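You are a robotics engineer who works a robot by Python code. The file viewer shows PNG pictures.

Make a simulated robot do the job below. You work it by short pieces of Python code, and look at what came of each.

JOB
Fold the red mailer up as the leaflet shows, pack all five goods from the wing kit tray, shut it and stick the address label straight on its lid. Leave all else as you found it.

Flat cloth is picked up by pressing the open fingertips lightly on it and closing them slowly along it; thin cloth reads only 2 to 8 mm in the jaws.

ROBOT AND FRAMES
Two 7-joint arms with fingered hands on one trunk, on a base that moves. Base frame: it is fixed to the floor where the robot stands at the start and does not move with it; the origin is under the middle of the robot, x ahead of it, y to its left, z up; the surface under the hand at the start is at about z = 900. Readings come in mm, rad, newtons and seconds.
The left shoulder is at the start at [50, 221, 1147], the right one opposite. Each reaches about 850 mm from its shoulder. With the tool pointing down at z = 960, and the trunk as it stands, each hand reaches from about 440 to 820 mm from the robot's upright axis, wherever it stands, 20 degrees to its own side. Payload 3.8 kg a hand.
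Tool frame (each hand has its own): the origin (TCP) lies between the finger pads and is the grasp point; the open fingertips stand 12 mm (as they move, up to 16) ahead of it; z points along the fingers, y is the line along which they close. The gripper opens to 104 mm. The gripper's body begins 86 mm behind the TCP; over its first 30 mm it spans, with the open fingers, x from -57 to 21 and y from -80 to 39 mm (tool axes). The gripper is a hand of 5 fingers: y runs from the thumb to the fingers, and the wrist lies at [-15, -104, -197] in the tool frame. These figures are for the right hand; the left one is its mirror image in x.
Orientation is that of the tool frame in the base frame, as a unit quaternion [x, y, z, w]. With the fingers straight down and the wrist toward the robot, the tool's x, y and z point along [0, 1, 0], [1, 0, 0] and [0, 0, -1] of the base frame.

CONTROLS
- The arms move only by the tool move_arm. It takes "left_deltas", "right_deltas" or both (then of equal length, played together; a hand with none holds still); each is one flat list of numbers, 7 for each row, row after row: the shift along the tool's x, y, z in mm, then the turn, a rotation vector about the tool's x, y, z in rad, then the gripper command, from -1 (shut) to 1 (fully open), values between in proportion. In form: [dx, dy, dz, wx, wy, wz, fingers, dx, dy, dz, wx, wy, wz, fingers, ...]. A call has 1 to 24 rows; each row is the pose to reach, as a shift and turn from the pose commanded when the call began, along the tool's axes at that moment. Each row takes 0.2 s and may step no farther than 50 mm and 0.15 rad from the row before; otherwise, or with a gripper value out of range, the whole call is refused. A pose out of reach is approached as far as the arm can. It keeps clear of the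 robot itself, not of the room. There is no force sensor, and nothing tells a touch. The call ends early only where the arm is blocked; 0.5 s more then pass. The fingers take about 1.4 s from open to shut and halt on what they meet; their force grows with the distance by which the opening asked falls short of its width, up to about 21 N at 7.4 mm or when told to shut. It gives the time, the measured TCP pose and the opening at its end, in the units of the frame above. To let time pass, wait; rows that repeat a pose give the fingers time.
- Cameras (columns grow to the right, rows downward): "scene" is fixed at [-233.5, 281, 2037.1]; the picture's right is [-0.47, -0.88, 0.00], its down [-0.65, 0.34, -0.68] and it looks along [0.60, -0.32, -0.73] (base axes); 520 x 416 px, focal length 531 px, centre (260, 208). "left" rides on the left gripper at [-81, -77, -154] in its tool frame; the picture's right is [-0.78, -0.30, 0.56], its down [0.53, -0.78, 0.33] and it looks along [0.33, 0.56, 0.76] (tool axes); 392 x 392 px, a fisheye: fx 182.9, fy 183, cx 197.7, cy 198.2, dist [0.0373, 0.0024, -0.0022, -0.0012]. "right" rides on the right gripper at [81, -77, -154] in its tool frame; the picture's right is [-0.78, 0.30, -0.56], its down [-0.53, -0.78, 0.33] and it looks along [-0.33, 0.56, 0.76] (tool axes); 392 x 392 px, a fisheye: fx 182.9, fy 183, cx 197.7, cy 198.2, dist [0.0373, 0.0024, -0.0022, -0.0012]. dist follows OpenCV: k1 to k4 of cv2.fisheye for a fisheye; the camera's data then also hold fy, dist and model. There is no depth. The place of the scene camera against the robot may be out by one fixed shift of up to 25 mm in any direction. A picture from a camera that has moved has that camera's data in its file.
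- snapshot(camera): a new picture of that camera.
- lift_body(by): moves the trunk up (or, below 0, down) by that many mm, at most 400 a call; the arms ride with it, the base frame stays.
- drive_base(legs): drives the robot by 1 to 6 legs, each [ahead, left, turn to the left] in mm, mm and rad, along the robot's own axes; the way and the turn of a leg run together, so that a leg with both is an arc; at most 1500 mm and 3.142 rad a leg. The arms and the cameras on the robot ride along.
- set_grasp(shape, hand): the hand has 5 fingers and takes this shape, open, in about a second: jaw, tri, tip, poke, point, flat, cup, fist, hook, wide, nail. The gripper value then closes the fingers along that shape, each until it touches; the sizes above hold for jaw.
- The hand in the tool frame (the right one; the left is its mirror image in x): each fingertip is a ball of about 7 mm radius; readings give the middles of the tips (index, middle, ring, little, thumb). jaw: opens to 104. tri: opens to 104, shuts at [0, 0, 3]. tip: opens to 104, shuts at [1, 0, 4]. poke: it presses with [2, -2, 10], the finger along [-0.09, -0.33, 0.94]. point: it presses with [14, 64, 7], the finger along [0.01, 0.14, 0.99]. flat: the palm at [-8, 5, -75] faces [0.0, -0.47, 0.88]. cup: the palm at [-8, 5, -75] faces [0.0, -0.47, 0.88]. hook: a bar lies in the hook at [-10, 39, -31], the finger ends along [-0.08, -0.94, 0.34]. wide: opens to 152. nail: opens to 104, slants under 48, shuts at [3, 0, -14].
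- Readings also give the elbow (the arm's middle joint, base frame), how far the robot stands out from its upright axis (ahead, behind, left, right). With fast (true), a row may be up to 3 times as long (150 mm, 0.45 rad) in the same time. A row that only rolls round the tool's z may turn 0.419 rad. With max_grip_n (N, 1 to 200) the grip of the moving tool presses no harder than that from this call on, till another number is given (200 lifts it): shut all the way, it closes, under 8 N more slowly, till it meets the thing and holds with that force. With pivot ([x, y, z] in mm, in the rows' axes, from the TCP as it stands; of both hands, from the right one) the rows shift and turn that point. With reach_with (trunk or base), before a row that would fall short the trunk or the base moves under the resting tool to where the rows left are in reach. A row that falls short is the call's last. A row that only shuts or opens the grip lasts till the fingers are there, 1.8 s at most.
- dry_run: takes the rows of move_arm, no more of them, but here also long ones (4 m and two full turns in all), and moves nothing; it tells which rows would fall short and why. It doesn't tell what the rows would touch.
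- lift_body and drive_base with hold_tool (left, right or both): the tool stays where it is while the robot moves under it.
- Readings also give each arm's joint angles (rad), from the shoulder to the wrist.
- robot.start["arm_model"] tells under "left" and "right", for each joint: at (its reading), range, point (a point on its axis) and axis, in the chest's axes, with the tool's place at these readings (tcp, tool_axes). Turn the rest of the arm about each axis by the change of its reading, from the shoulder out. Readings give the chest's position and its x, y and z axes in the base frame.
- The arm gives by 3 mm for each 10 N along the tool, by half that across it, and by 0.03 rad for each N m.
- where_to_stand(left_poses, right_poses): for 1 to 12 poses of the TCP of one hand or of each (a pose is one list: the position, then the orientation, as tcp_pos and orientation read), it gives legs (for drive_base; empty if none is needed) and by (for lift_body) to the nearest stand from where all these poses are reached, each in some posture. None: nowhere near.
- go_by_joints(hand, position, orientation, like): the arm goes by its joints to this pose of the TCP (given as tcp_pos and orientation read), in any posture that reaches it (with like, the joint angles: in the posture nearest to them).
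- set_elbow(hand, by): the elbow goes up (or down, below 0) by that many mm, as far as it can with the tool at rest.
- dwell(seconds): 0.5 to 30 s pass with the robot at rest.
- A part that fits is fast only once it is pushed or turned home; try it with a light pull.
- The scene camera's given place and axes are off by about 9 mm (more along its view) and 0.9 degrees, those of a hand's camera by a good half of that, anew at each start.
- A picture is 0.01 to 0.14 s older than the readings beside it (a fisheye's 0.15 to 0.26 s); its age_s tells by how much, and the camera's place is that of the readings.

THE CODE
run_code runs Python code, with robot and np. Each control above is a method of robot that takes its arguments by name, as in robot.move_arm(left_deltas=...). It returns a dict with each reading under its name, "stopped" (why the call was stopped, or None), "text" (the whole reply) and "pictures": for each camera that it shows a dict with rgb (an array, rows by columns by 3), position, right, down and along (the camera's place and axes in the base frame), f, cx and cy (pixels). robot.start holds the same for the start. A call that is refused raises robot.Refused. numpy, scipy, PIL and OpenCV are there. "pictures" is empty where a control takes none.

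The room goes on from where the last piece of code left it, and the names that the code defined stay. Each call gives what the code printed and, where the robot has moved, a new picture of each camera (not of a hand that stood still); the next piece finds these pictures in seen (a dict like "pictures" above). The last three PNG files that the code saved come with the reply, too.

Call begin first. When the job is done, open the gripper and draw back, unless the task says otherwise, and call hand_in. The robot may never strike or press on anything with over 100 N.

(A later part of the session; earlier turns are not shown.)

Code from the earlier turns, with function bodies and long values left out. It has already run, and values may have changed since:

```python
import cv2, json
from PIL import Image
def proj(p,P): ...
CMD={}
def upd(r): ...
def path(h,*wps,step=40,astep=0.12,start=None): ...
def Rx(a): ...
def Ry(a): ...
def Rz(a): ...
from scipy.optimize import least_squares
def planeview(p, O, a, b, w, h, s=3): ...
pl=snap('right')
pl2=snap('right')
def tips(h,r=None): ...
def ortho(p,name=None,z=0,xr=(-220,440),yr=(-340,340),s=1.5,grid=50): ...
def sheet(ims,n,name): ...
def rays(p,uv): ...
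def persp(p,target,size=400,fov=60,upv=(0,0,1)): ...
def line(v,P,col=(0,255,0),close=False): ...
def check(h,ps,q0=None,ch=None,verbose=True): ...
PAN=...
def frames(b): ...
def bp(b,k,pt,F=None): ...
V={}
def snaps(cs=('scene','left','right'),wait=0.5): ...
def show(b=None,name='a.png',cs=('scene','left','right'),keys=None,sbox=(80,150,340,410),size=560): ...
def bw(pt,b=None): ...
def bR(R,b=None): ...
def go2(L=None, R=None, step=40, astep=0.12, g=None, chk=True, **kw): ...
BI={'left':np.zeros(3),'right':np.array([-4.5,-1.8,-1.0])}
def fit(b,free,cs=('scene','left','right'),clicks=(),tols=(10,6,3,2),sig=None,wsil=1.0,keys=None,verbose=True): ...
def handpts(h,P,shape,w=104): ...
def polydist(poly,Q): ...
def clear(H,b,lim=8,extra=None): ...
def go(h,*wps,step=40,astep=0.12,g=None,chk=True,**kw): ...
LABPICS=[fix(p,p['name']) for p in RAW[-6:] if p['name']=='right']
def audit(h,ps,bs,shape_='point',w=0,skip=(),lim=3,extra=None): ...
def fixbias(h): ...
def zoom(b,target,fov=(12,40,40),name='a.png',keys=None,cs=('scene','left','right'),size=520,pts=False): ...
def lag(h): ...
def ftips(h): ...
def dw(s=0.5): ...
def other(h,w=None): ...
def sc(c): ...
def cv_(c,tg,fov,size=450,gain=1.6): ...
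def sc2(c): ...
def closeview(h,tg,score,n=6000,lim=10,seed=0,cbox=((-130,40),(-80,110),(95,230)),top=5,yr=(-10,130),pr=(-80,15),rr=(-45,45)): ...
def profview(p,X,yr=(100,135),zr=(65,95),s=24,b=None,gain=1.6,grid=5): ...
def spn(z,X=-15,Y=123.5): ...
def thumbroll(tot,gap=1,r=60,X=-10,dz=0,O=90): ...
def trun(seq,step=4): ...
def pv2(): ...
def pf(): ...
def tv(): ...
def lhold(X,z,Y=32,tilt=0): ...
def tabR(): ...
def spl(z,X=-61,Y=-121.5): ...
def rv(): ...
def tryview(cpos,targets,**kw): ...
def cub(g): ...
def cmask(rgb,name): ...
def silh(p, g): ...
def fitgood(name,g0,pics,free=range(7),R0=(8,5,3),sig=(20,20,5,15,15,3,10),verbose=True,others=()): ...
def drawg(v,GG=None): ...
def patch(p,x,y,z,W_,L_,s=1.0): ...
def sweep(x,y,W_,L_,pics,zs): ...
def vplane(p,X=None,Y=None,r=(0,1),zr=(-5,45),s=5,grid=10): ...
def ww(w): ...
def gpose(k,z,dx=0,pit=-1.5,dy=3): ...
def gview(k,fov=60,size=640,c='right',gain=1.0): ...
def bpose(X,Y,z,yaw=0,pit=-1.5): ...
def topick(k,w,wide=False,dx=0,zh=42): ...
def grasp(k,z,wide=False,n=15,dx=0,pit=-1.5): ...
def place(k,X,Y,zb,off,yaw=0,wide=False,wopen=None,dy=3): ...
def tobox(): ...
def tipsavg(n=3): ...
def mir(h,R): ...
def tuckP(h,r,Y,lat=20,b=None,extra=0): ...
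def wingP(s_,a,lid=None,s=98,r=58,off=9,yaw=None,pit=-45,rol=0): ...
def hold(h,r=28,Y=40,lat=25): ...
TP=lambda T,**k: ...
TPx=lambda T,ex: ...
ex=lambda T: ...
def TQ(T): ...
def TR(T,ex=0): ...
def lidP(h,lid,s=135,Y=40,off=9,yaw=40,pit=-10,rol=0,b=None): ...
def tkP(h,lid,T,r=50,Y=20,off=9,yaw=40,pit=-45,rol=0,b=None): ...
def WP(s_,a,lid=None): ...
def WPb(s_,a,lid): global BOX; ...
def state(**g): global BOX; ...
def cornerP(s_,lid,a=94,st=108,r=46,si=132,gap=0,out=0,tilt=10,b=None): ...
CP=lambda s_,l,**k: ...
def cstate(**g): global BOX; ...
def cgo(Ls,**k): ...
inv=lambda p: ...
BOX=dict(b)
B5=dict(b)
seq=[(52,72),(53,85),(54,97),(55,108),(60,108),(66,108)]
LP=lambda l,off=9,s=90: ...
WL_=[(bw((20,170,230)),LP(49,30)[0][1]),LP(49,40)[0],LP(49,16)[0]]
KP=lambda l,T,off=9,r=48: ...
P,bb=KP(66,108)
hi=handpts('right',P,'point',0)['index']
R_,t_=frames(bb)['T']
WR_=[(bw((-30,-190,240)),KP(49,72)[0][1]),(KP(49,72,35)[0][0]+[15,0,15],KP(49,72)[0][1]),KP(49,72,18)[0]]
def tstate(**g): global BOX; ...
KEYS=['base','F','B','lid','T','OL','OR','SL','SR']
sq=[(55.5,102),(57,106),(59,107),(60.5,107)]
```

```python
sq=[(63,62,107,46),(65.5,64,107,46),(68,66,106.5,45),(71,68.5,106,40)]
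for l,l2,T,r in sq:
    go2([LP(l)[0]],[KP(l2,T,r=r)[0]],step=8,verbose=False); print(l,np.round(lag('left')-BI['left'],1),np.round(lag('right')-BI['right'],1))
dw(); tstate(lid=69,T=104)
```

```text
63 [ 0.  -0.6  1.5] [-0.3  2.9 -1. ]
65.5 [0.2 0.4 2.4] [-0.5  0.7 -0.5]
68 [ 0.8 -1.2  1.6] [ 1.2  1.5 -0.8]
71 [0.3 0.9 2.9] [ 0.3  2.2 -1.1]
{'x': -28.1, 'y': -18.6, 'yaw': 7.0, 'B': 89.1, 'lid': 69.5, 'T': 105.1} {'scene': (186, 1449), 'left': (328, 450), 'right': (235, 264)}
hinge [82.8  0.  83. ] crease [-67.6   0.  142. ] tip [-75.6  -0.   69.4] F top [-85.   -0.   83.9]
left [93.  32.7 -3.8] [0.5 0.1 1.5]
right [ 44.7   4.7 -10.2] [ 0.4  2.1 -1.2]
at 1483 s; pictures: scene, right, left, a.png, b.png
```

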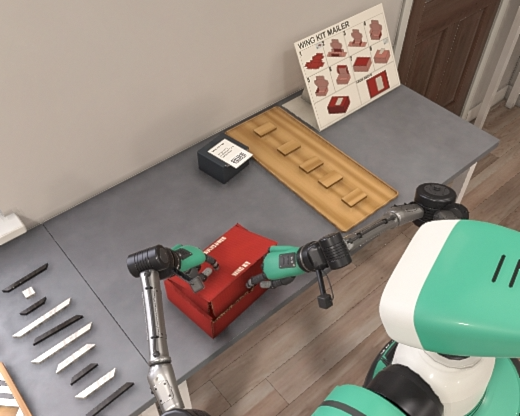

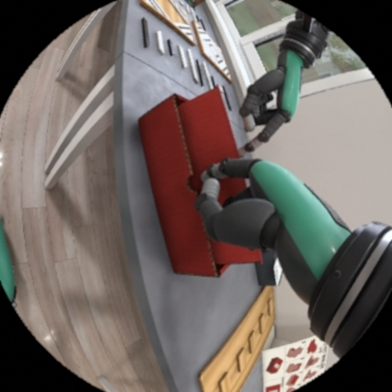

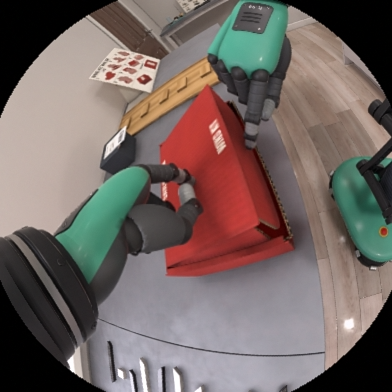

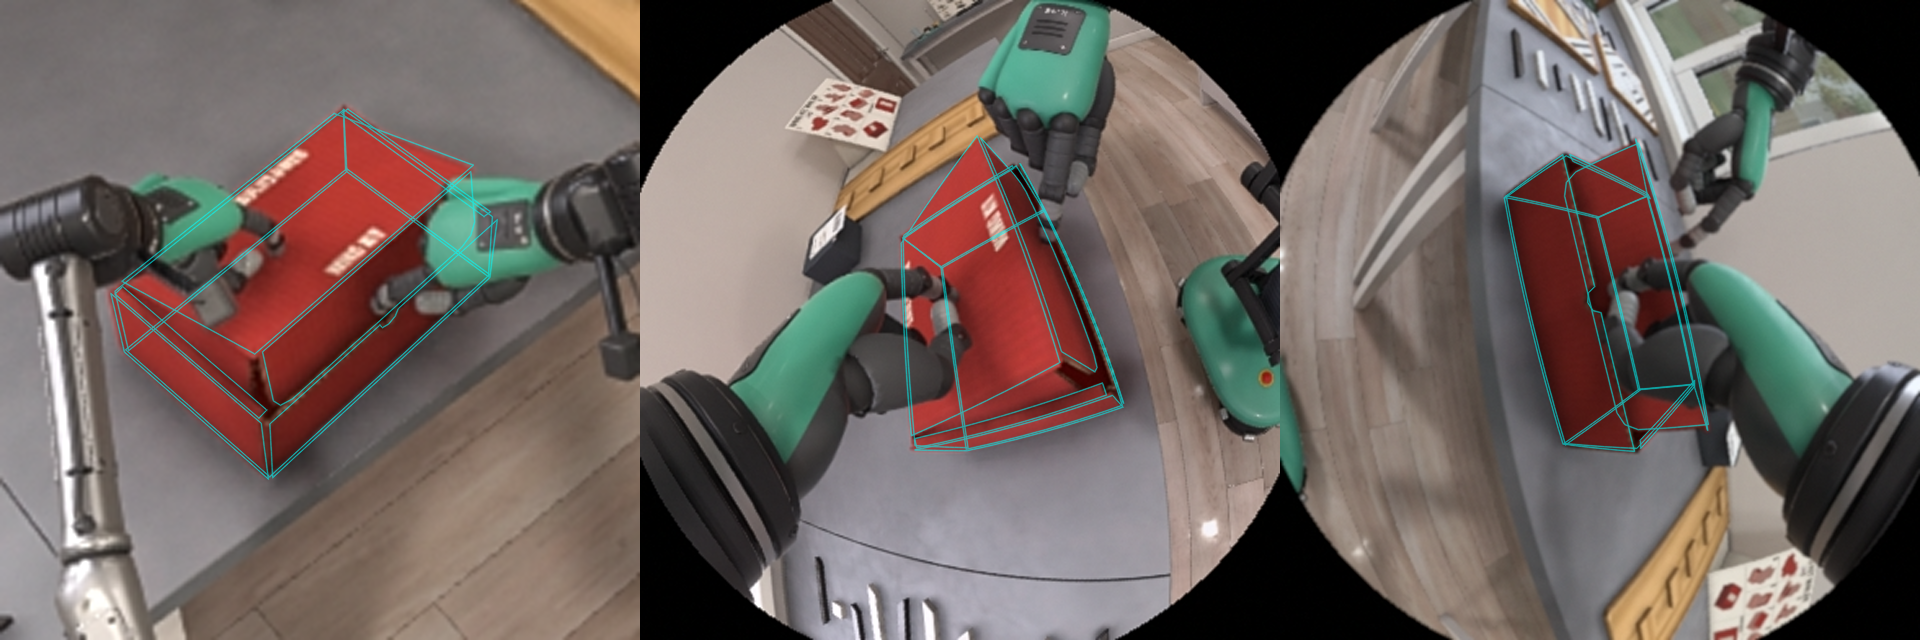

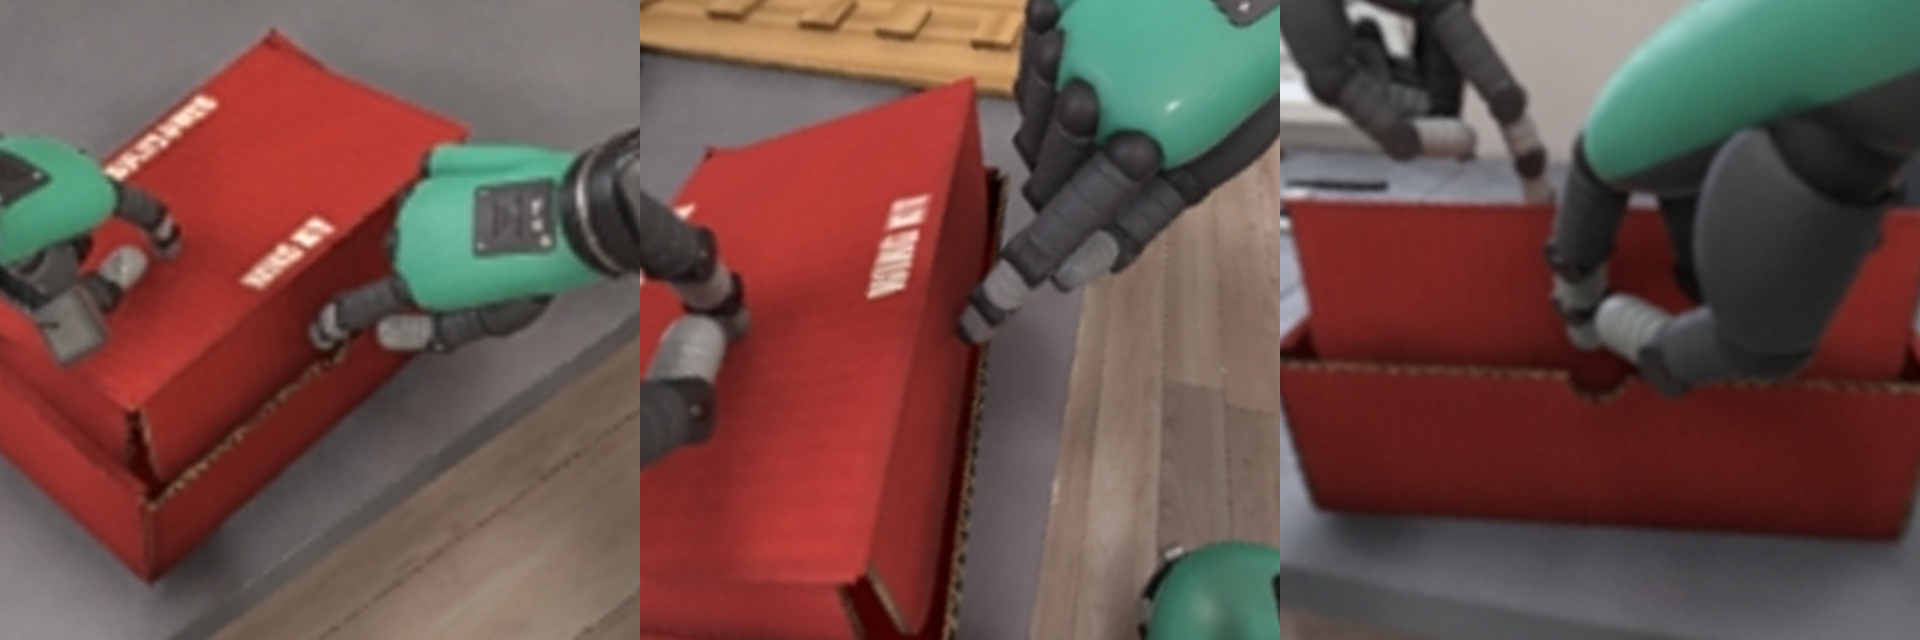

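```python
pR,RR=CMD['right']; ex=bR(np.eye(3))
go('right',(pR+ex@[-7,-2,4],RR),(pR+ex@[-12,-25,50],RR),(pR+ex@[5,-70,90],RR),step=12)
for l in (74,77,80,83):
    go('left',LP(l)[0],step=8,verbose=False); e=lag('left')-BI['left']; print(l,np.round(e,1))
    if e[2]>6: break
dw(); tstate(lid=81,T=97)
```

```text
right p [-126.7, -153.2, 189.8] err [0.5, -1.1, -0.6] rerr [0.005, 0.001, -0.004] w 96.1 q [1.32, 0.98, -0.99, 2.34, 1.01, -1.43, 0.41] el [-315.0, -509.0, 260.0]
74 [-0.1 -1.3  2.1]
77 [ 0.7 -0.6  0.8]
80 [-0.2  0.4  1.3]
83 [1.4 0.6 2.4]
{'x': -27.8, 'y': -18.2, 'yaw': 6.9, 'B': 89.4, 'lid': 79.1, 'T': 99.1} {'scene': (197, 1401), 'left': (308, 418), 'right': (254, 372)}
hinge [82.4 -0.  83. ] crease [-75.9   0.  115.2] tip [-78.9   0.   42.3] F top [-85.   -0.   83.9]
left [91.2 31.6 -1.8] [ 2.1 -1.1  2.5]
right [-74.3 -69.5  -3.8] [ 1.6 -1.  -0.5]
at 1493 s; pictures: scene, right, left, a.png, b.png
```

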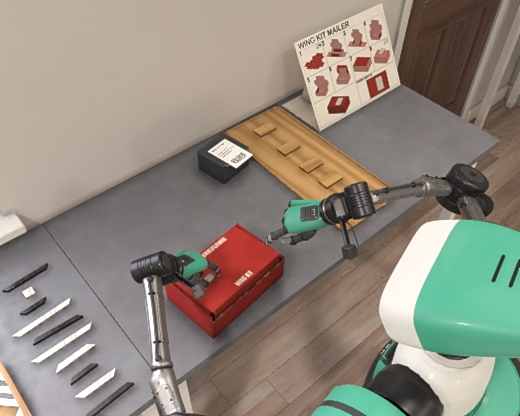

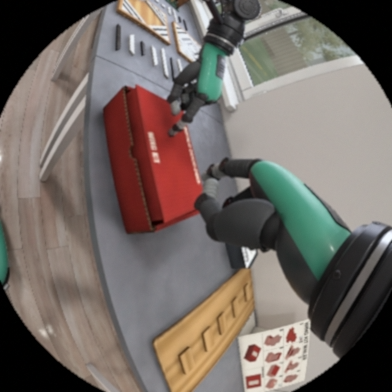

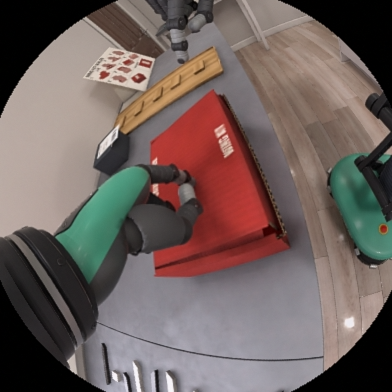

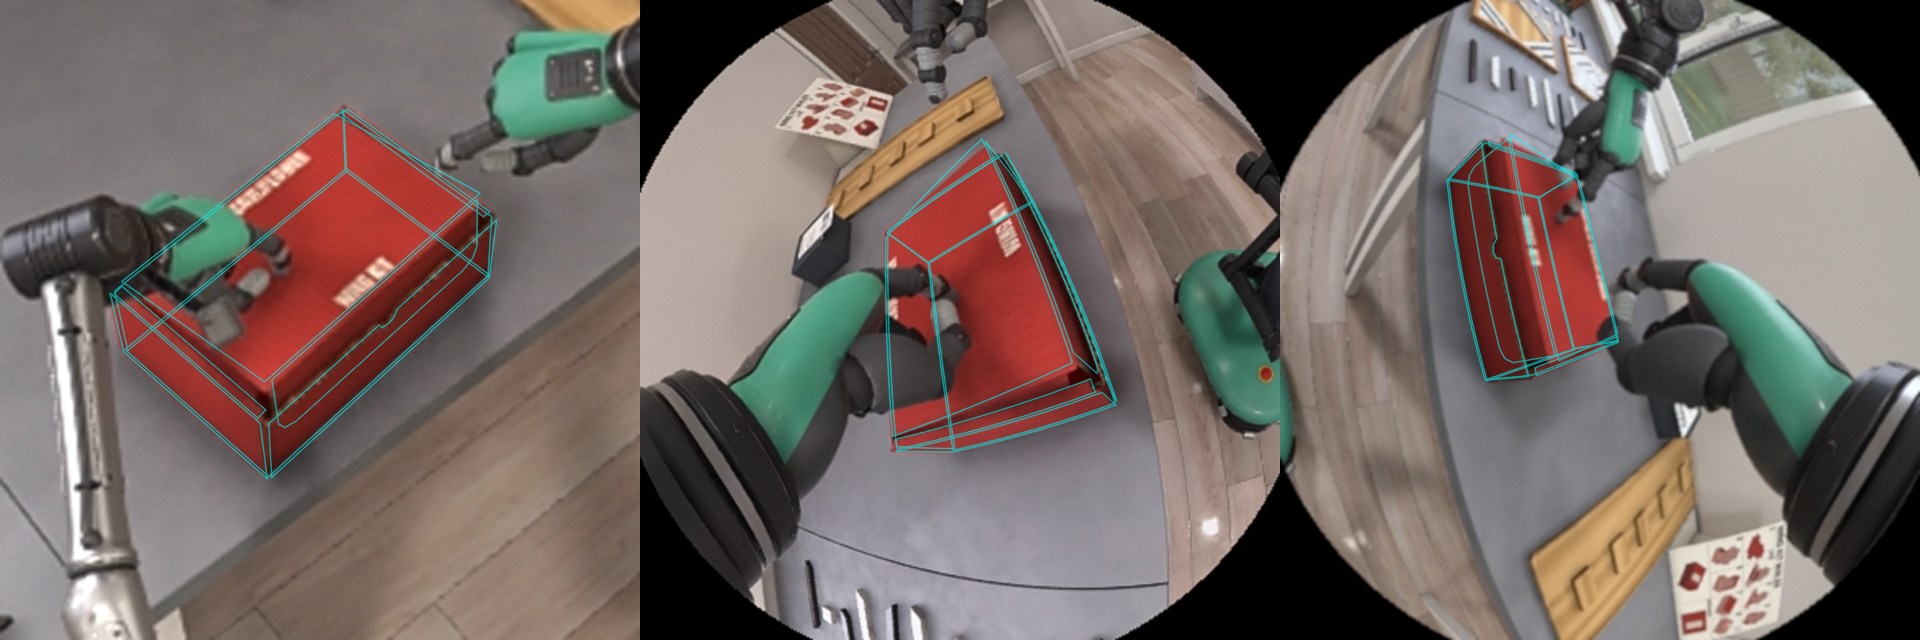

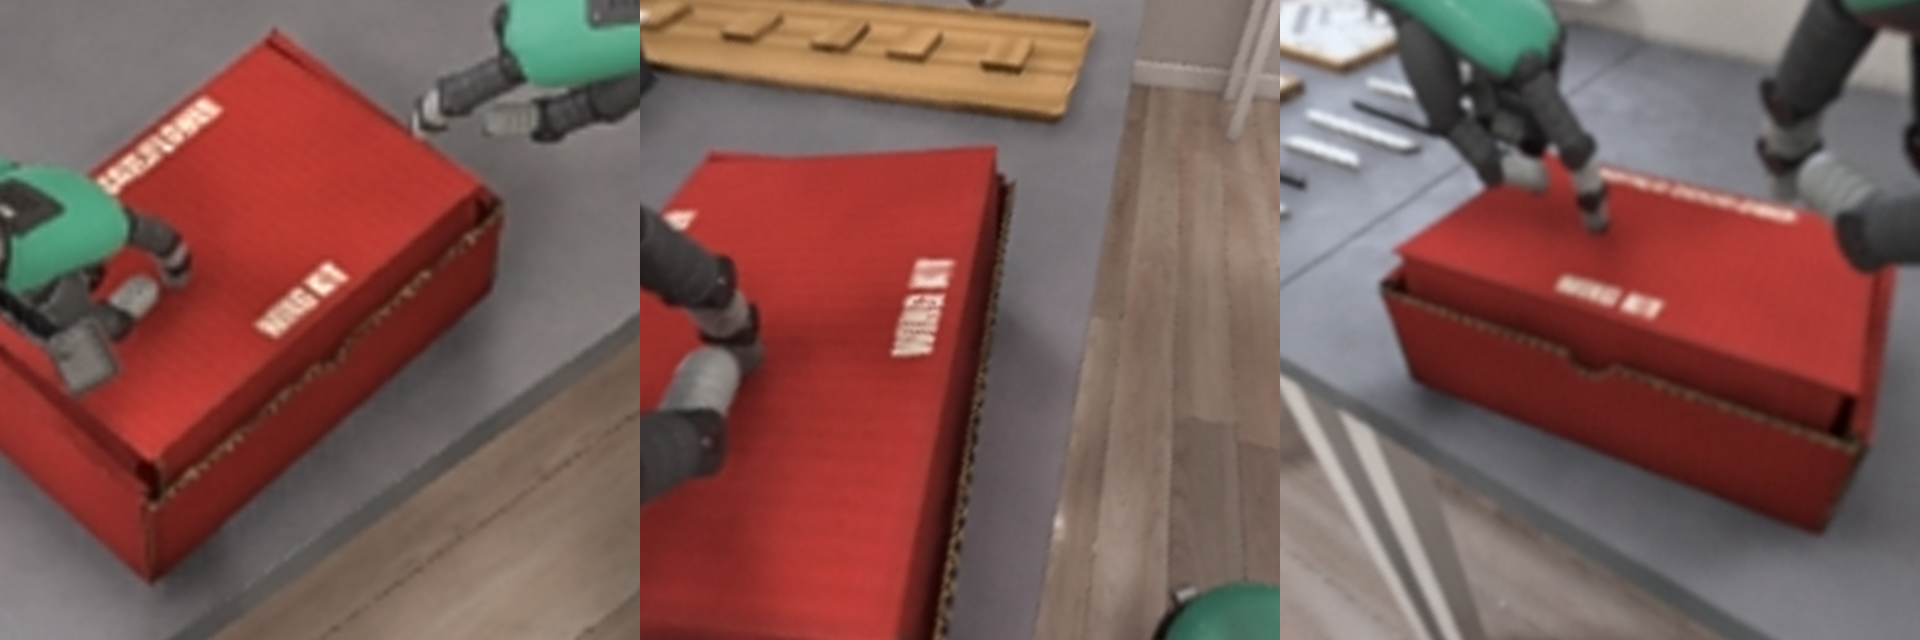

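```python
for l in (86,88,90,92,94,96):
    go('left',LP(l)[0],step=8,verbose=False); dw(); e=lag('left')-BI['left']; print(l,np.round(e,1),np.round(tips('left')[0],1))
    if e[2]>5.5: break
dw(); tstate(lid=91,T=90)
```

```text
86 [-0.5 -0.1  1.9] [-41.1  13.1  97.7]
88 [ 1.4 -0.2  0.8] [-40.8  12.6  94. ]
90 [-0.6 -0.1  1.6] [-41.5  12.7  92.5]
92 [ 0.7 -0.5  0.8] [-41.2  12.1  87.7]
94 [ 0.4 -0.3  2. ] [-41.   12.   86.6]
96 [-1.4  1.4  5.6] [-43.5  13.4  88. ]
{'x': -26.4, 'y': -18.8, 'yaw': 6.8, 'B': 90.4, 'lid': 84.0, 'T': 95.2} {'scene': (196, 1378), 'left': (449, 591), 'right': (269, 371)}
hinge [81. -0. 83.] crease [-79.7   0.   98.9] tip [-80.4  -0.   25.9] F top [-85.   -0.   83.9]
left [93.1 32.5  6.4] [-0.7 -0.2  4.7]
right [-91.8 -68.1  -0.8] [-0.3 -0.8  0.5]
at 1505 s; pictures: scene, left, a.png, b.png
```

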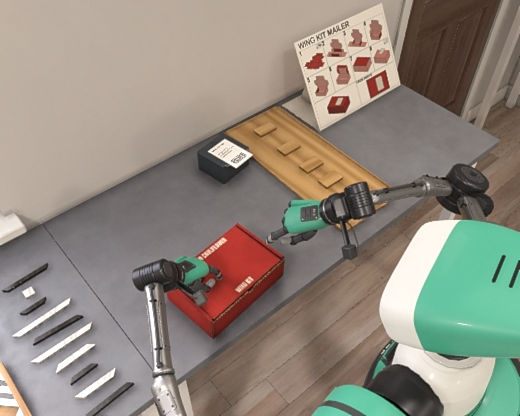

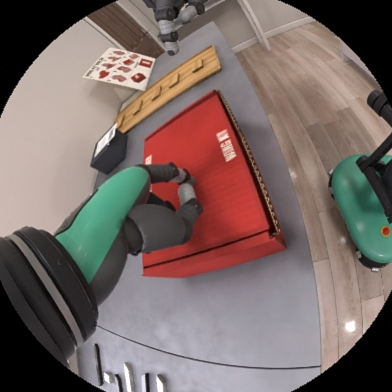

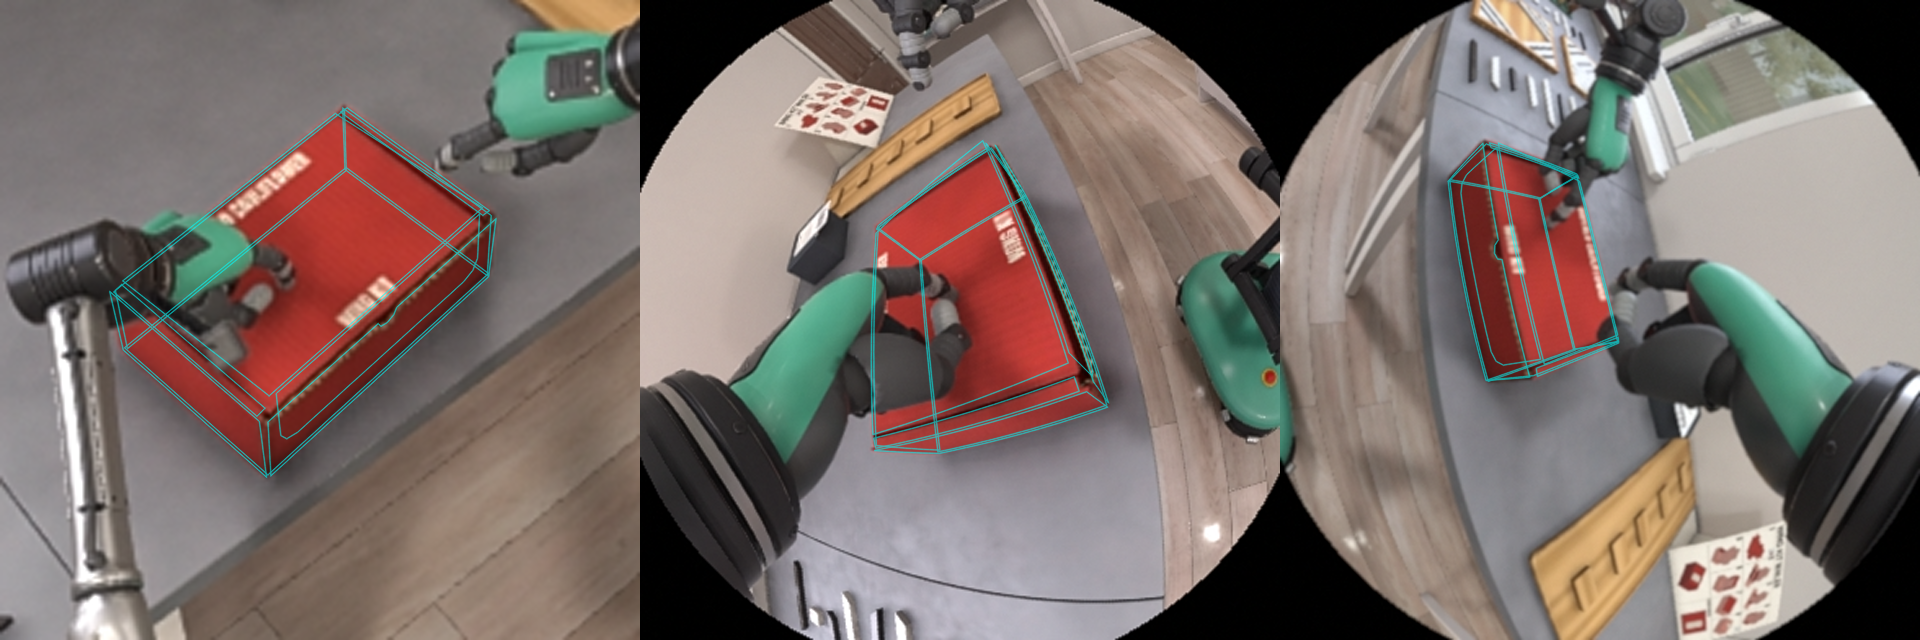

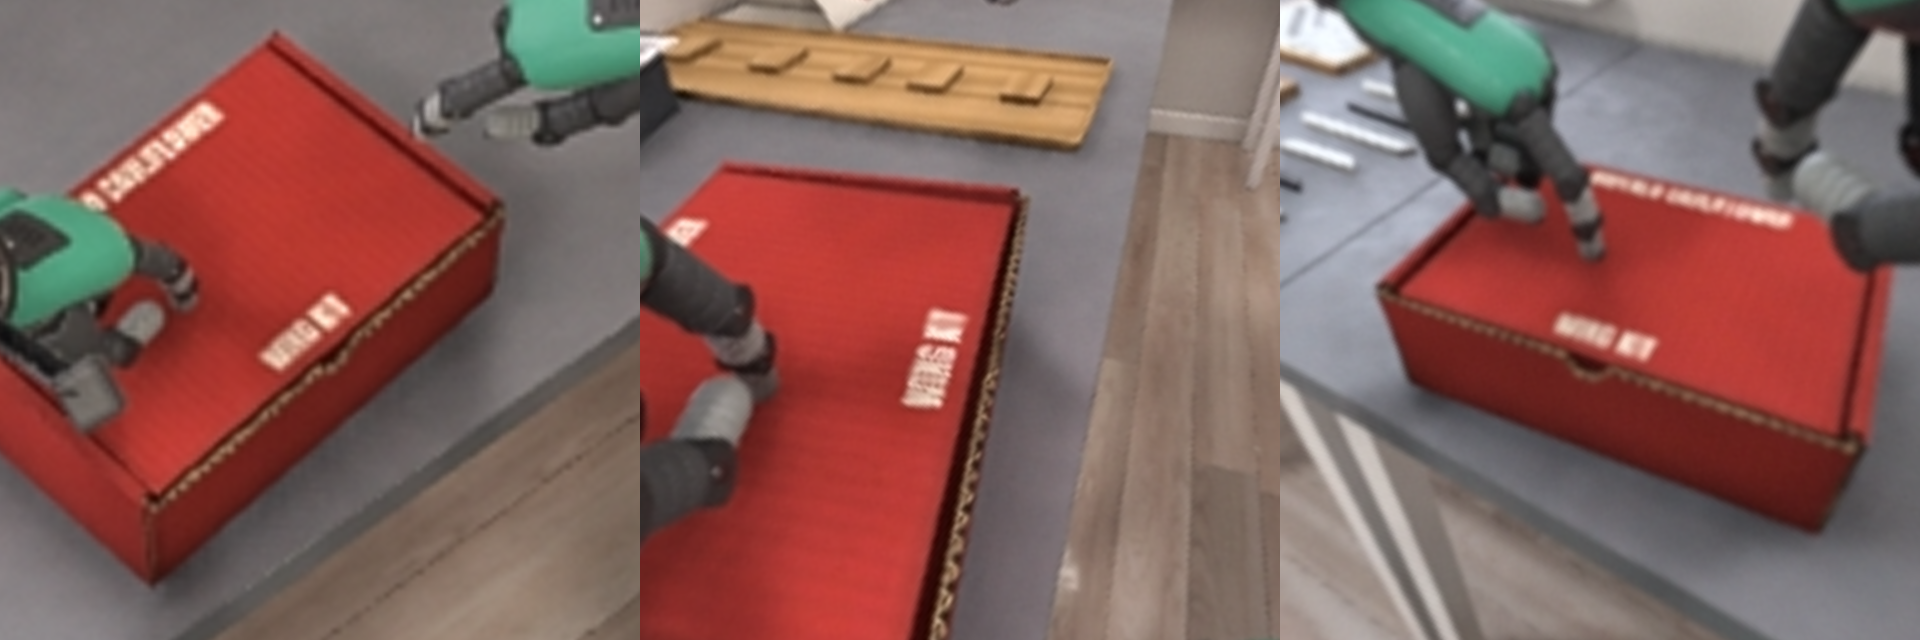

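```python
BOX.update(lid=92,T=89,B=90)
pL,RL=CMD['left']
go('left',(pL+[0,0,12],RL),step=3,verbose=False); go('left',(pL+[0,0,50],RL),(pL+ex@[-10,110,90],RL),step=20); dw(); dw(); snaps()
V1=dict(V)
upd(robot.dwell(seconds=10)); snaps()
ims=[]
for VV in (V1,V):
    ims+=[persp(VV[c],bw((-20,0,80)),520,f)['rgb'] for c,f in (('scene',13),('left',70),('right',60))]
sheet(ims,3,'a.png')
```

```text
left p [-69.2, 183.5, 172.0] err [1.3, -1.4, 1.1] rerr [0.0, -0.002, 0.002] w 0.0 q [1.32, 0.81, -0.87, 1.39, 1.76, -1.56, -0.86] el [-387.0, 354.0, 251.0]
at 1520 s; pictures: scene, left, a.png
```

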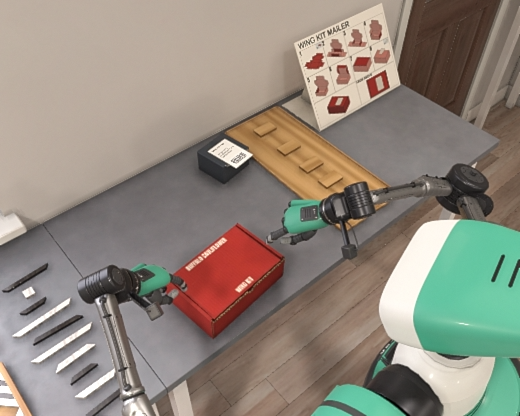

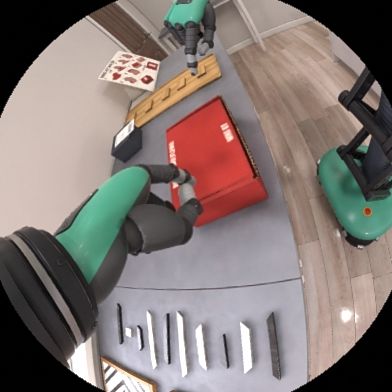

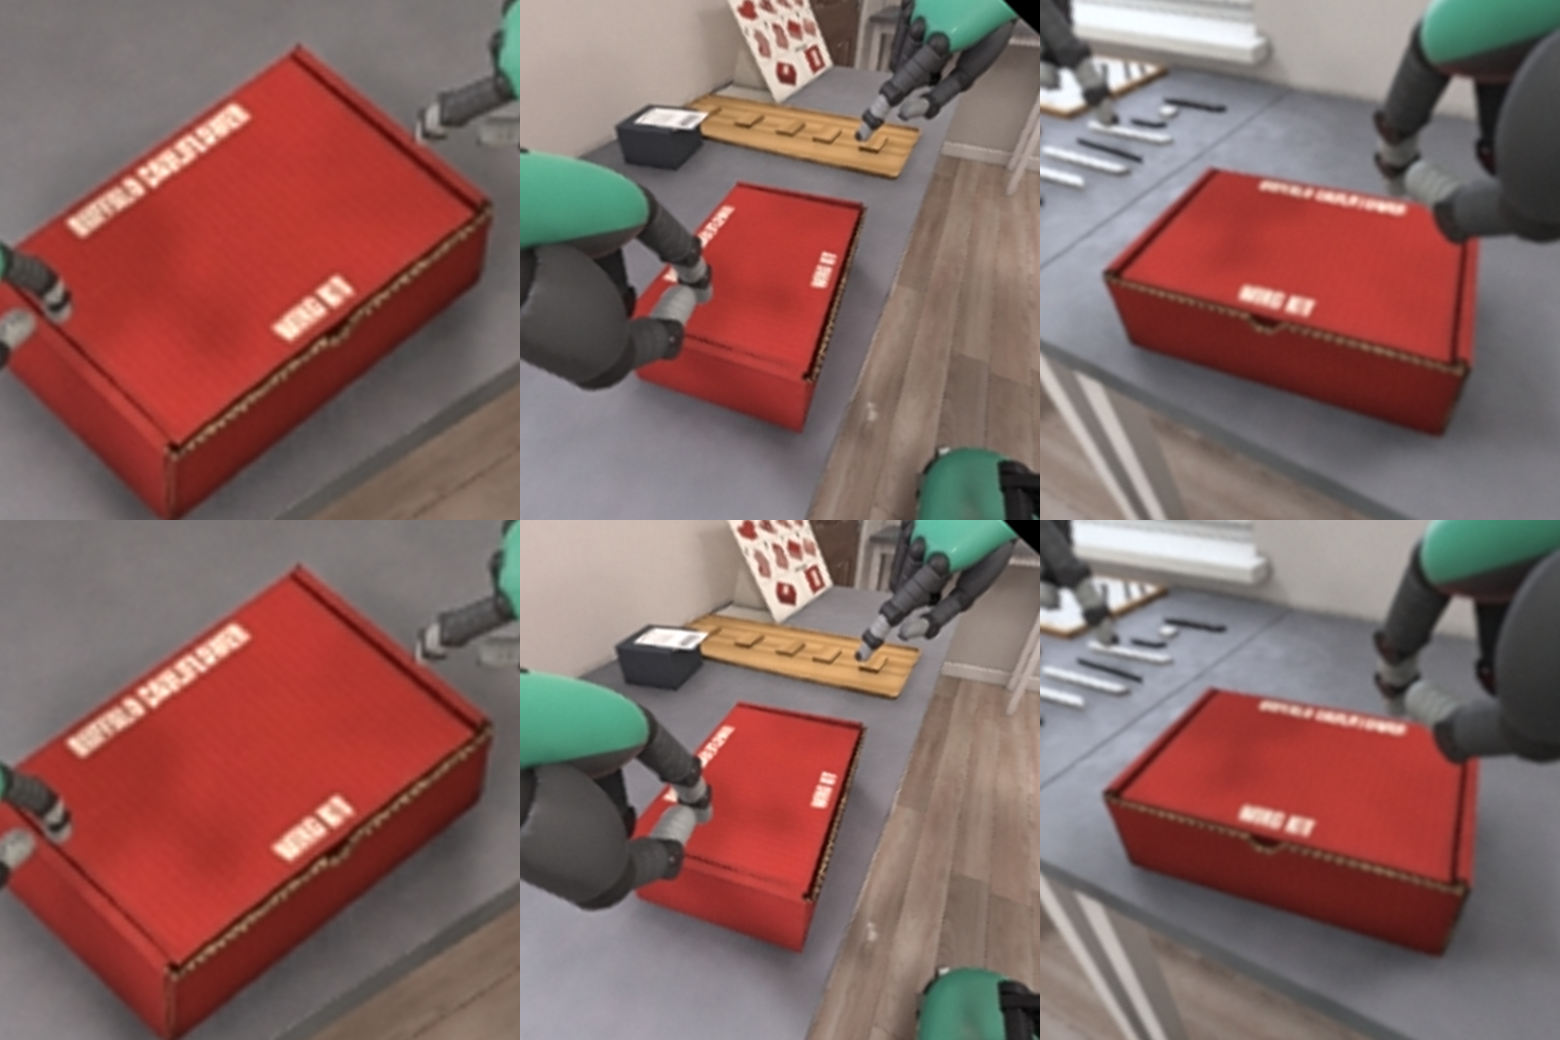

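```python
def ispic(x): return isinstance(x,dict) and 'rgb' in x
for k_,v in list(globals().items()):
    if ispic(v): print('pic',k_,np.round(v['position']),v['rgb'].shape)
    elif isinstance(v,(list,tuple)) and len(v) and ispic(v[0]): print('list',k_,len(v),[np.round(x['position']).tolist() for x in v if ispic(x)][:12])
    elif isinstance(v,dict) and len(v) and any(ispic(x) for x in v.values()): print('dict',k_,list(v.keys())[:12])
import os; print([f for f in os.listdir('.') if f.endswith('png')])
```

```text
dict seen ['scene', 'right', 'left']
pic v [  63. -375.  162.] (902, 902, 3)
pic L_ [ 404.   42. 1341.] (392, 392, 3)
pic pl [ 767. -721. 1195.] (392, 392, 3)
pic pl2 [ 754. -651. 1282.] (392, 392, 3)
list RAW 556 [[-677.0, 414.0, 1137.0], [-167.0, 46.0, 442.0], [-148.0, -220.0, 405.0], [-677.0, 414.0, 1137.0], [-145.0, 229.0, 456.0], [-146.0, -230.0, 454.0], [-105.0, -149.0, 306.0], [-57.0, -40.0, 275.0], [-108.0, -85.0, 353.0], [-55.0, -60.0, 261.0], [-152.0, -128.0, 256.0], [-80.0, -138.0, 255.0]]
dict A1 ['scene', 'left', 'right']
list CAL 15 [[-677.0, 414.0, 1137.0], [-145.0, 229.0, 456.0], [-146.0, -230.0, 454.0], [-105.0, -149.0, 306.0], [-57.0, -40.0, 275.0], [-108.0, -85.0, 353.0], [-55.0, -60.0, 261.0], [-152.0, -128.0, 256.0], [-80.0, -138.0, 255.0], [-108.0, 145.0, 302.0], [-59.0, 40.0, 275.0], [-109.0, 86.0, 356.0]]
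pic cr [-181. -211.  142.] (392, 392, 3)
pic cl [-89.  94. 167.] (392, 392, 3)
list CAL2 18 [[-668.0, 422.0, 1137.0], [-137.0, 233.0, 456.0], [-142.0, -226.0, 454.0], [-100.0, -146.0, 306.0], [-51.0, -36.0, 275.0], [-103.0, -82.0, 353.0], [-49.0, -57.0, 261.0], [-147.0, -124.0, 256.0], [-75.0, -134.0, 255.0], [-101.0, 149.0, 302.0], [-52.0, 43.0, 275.0], [-103.0, 89.0, 356.0]]
dict V ['scene', 'left', 'right']
list LABPICS 4 [[257.0, -373.0, 192.0], [263.0, -369.0, 166.0], [180.0, -417.0, 211.0], [291.0, -420.0, 210.0]]
pic a1 [-167.   41.  168.] (392, 392, 3)
pic a2 [-172.  298.  169.] (392, 392, 3)
pic s0 [-667.  425. 1148.] (416, 520, 3)
pic av [-667.  425. 1148.] (416, 520, 3)
list GP 9 [[-271.0, -537.0, 376.0], [-305.0, -448.0, 445.0], [-197.0, -130.0, 99.0], [-135.0, -374.0, 294.0], [-20.0, -357.0, 255.0], [-140.0, -383.0, 109.0], [63.0, -375.0, 162.0], [180.0, -417.0, 211.0], [291.0, -420.0, 210.0]]
list pics 7 [[-271.0, -537.0, 376.0], [-305.0, -448.0, 445.0], [-135.0, -374.0, 294.0], [-20.0, -357.0, 255.0], [-140.0, -383.0, 109.0], [63.0, -375.0, 162.0], [-667.0, 425.0, 1148.0]]
dict V1 ['scene', 'left', 'right']
dict VV ['scene', 'left', 'right']
['a.png', 'c.png', 'b.png']
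at 1520 s; pictures: none, as the robot has not moved
```

```python
sheet([cv2.resize(p['rgb'],(900,900),interpolation=cv2.INTER_CUBIC) for p in (pl,pl2)],2,'a.png')
sheet([cv2.resize(p['rgb'],(490,490),interpolation=cv2.INTER_CUBIC) for p in LABPICS],4,'b.png')
sheet([ortho(p,None,85,(210,450),(-400,-190),2.2,0) for p in LABPICS],4,'c.png')
```

```text
at 1520 s; pictures: a.png, b.png, c.png
```

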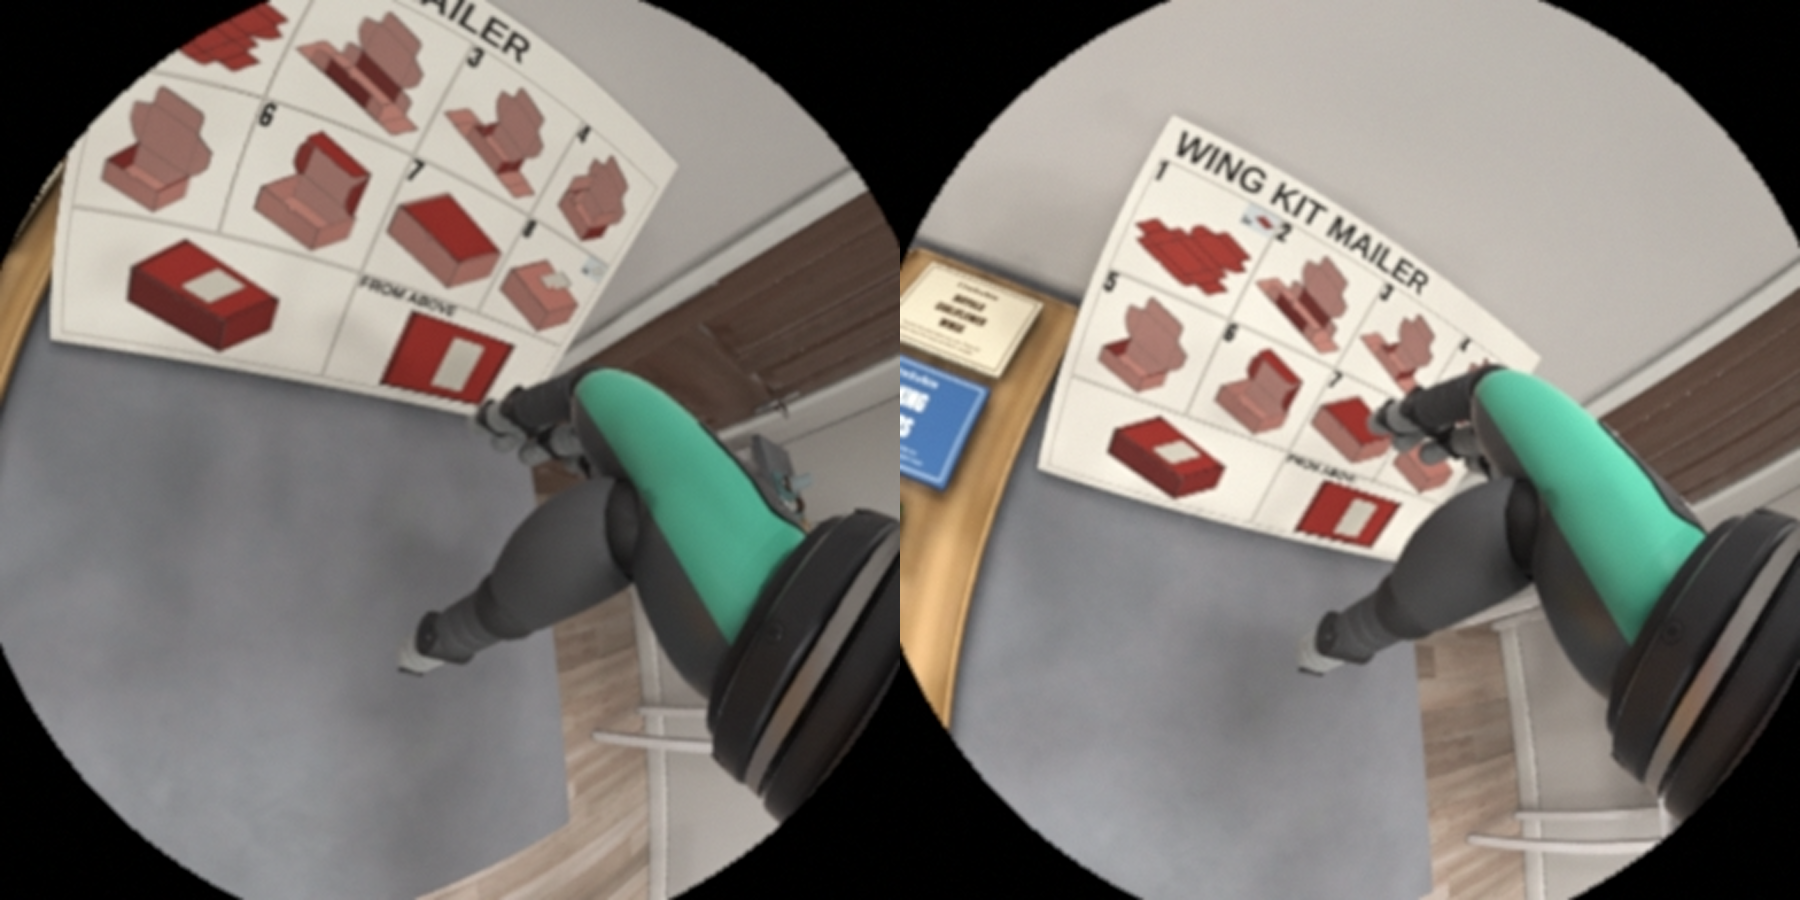

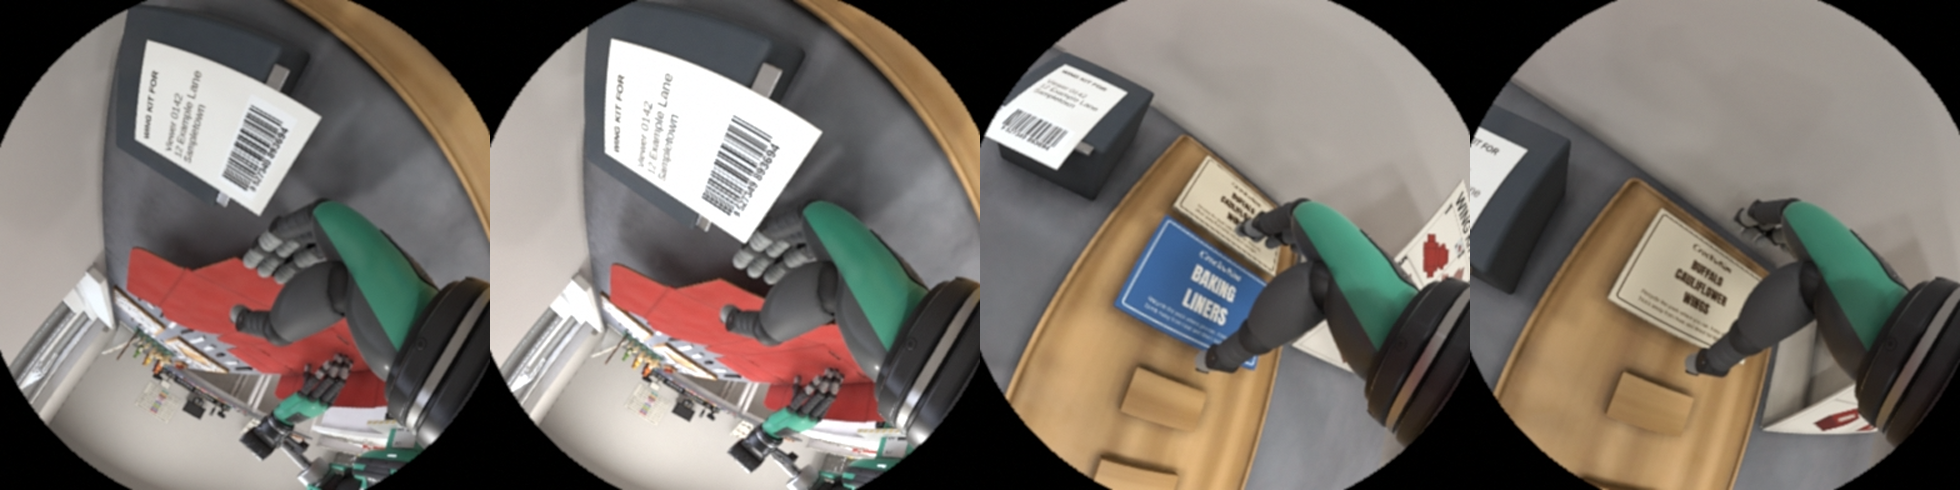

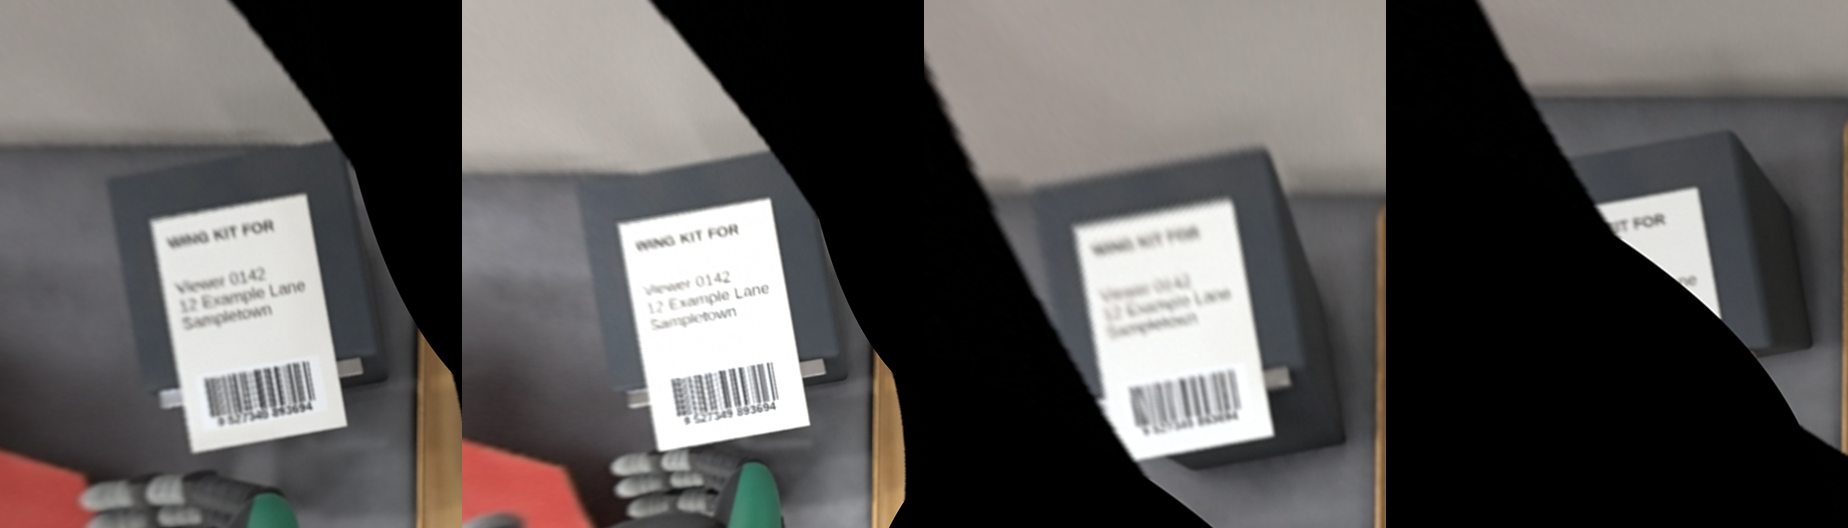

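```python
def labfit(pics,x0,free=(0,1,2,3,4,5,6,7),verbose=True,rng=5,thr=25):
    # x: cx,cy,z,yaw,pitch,roll,L,W ; fits the white rectangle's edges
    def corners(x):
        R=Rz(x[3])@Ry(x[4])@Rx(x[5]); return np.array([[-1,1,0],[1,1,0],[1,-1,0],[-1,-1,0]])*[x[6]/2,x[7]/2,0]@R.T+x[:3]
    x=np.array(x0,float); free=list(free)
    for it in range(4):
        C=corners(x); obs=[]
        for p in pics:
            im=p['rgb'].astype(np.float32); g=im[...,1:].min(2); cc=proj(p,x[:3]); rr=rng if it<2 else 2.5
            if 'dist' not in p or p.get('name')=='scene': rr=min(rr,3)
            for e in range(4):
                for t in np.linspace(0.08,0.92,16):
                    P=C[e]*(1-t)+C[(e+1)%4]*t; u=proj(p,P); tg=proj(p,P+(C[(e+1)%4]-C[e])*0.01)-u; tg/=np.linalg.norm(tg); n=np.array([tg[1],-tg[0]])
                    if n@(u-cc)<0: n=-n
                    if p.get('name')!='scene' and np.linalg.norm(u-[198,198])>212: continue
                    if min(u)<6 or u[0]>im.shape[1]-7 or u[1]>im.shape[0]-7: continue
                    s=np.arange(-rr-1,rr+1.01,0.25); q=(u+s[:,None]*n).astype(np.float32); v=cv2.remap(g,q[None,:,0],q[None,:,1],cv2.INTER_LINEAR)[0]
                    d=v[:-8]-v[8:]; i=int(np.argmax(d))
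                    if d[i]<thr*2 or i==0 or i==len(d)-1 or v[i]<130 or v[i+8]<12: continue
                    w=np.clip(d-0.5*d[i],0,None); w[np.abs(np.arange(len(d))-i)>6]=0
                    obs.append((p,e,t,u+n*(w@s[4:-4]/w.sum()),n))
        def res(y):
            z=x.copy(); z[free]=y; C=corners(z); out=[]
            for p in pics:
                o=[a for a in obs if a[0] is p]
                if not o: continue
                P=np.array([C[e]*(1-t)+C[(e+1)%4]*t for _,e,t,_,_ in o]); out.append(((proj(p,P)-np.array([a[3] for a in o]))*np.array([a[4] for a in o])).sum(1))
            return np.concatenate(out+[(y-np.array(x0)[free])*0.02])
        r=least_squares(res,x[free],loss='soft_l1',f_scale=0.7); x[free]=r.x
    if verbose: print(np.round(x,1).tolist(),'n',[sum(1 for a in obs if a[0] is p) for p in pics],'rms %.2f'%np.sqrt(np.mean(r.fun**2)))
    return x,corners(x)
lp=LABPICS[:3]+[V['left'],V['scene']]
x0=[303,-294,86,9.5,0,0,106,71]
xl,CL=labfit(lp,x0); xl,CL=labfit(lp,xl,free=(0,1,2,3,6,7)) if False else (xl,CL)
x2,C2=labfit(lp,x0,free=(0,1,2,3,6,7)); print(np.round(C2,1))
ims=[]
for p in lp:
    v=persp(p,x2[:3],390,np.degrees(200/np.linalg.norm(p['position']-x2[:3]))*(0.85 if np.linalg.norm(p['position']-x2[:3])<200 else 1)); line(v,C2,(255,0,0),True); ims.append(v['rgb'])
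sheet(ims,5,'a.png')
```

```text
[306.7, -297.6, 77.0, 10.0, 0.2, -0.5, 115.7, 77.6] n [63, 64, 58, 64, 64] rms 0.41
[306.6, -297.7, 77.0, 10.0, 0.0, 0.0, 115.4, 77.1] n [63, 64, 58, 64, 64] rms 0.42
[[ 243.1 -269.8   77. ]
 [ 356.7 -249.7   77. ]
 [ 370.1 -325.7   77. ]
 [ 256.5 -345.7   77. ]]
at 1520 s; pictures: a.png
```

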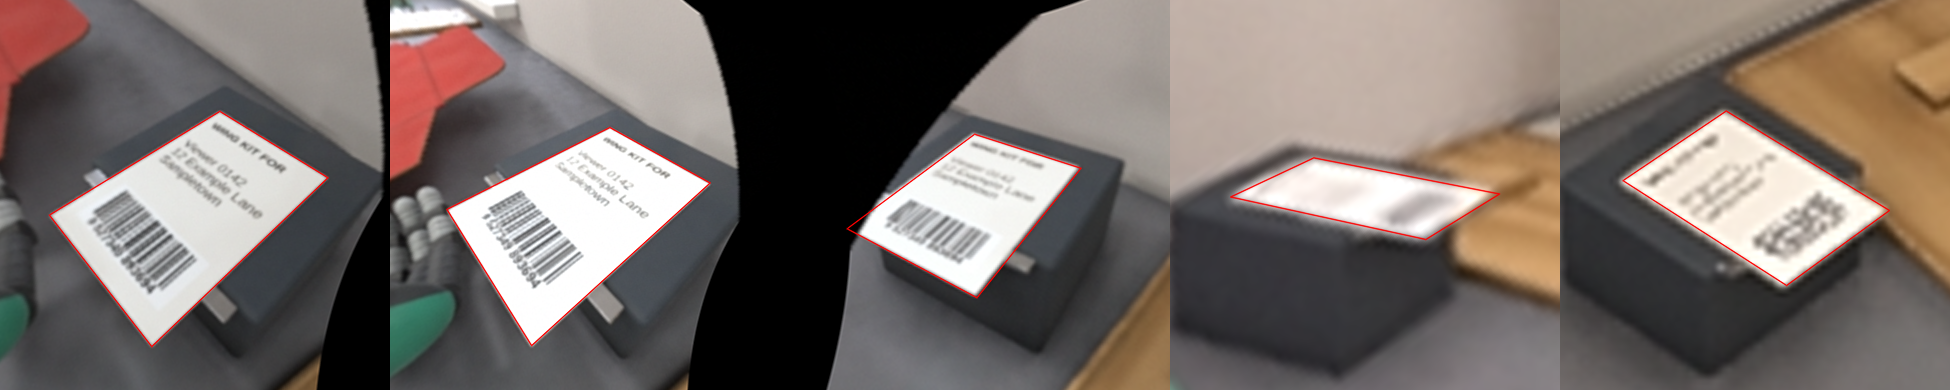

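```python
LAB=x2.copy(); Rl=Rz(LAB[3]); cl_=LAB[:3]
ims=[]
for p in LABPICS[:3]:
    im=planeview(p,cl_+Rl@[90,75,0],Rl@[0,-1,0],Rl@[-1,0,0],150,170,4)
    for d in range(0,171,10): cv2.line(im,(0,d*4),(12,d*4),(255,255,0),1); cv2.putText(im,str(90-d),(14,d*4+4),0,0.4,(255,255,0),1)
    ims.append(im)
sheet(ims,3,'a.png')
# leaflet top view, undistorted
u0=np.array([449,357])*392/900
tg=pl['position']+rays(pl,u0[None])[0]*300
v=persp(pl,tg,900,36); Image.fromarray(v['rgb']).save('b.png')
Image.fromarray(persp(pl,pl['position']+rays(pl,np.array([[555,280]])*392/900)[0]*300,700,30)['rgb']).save('c.png')
```

```text
at 1520 s; pictures: a.png, b.png, c.png
```

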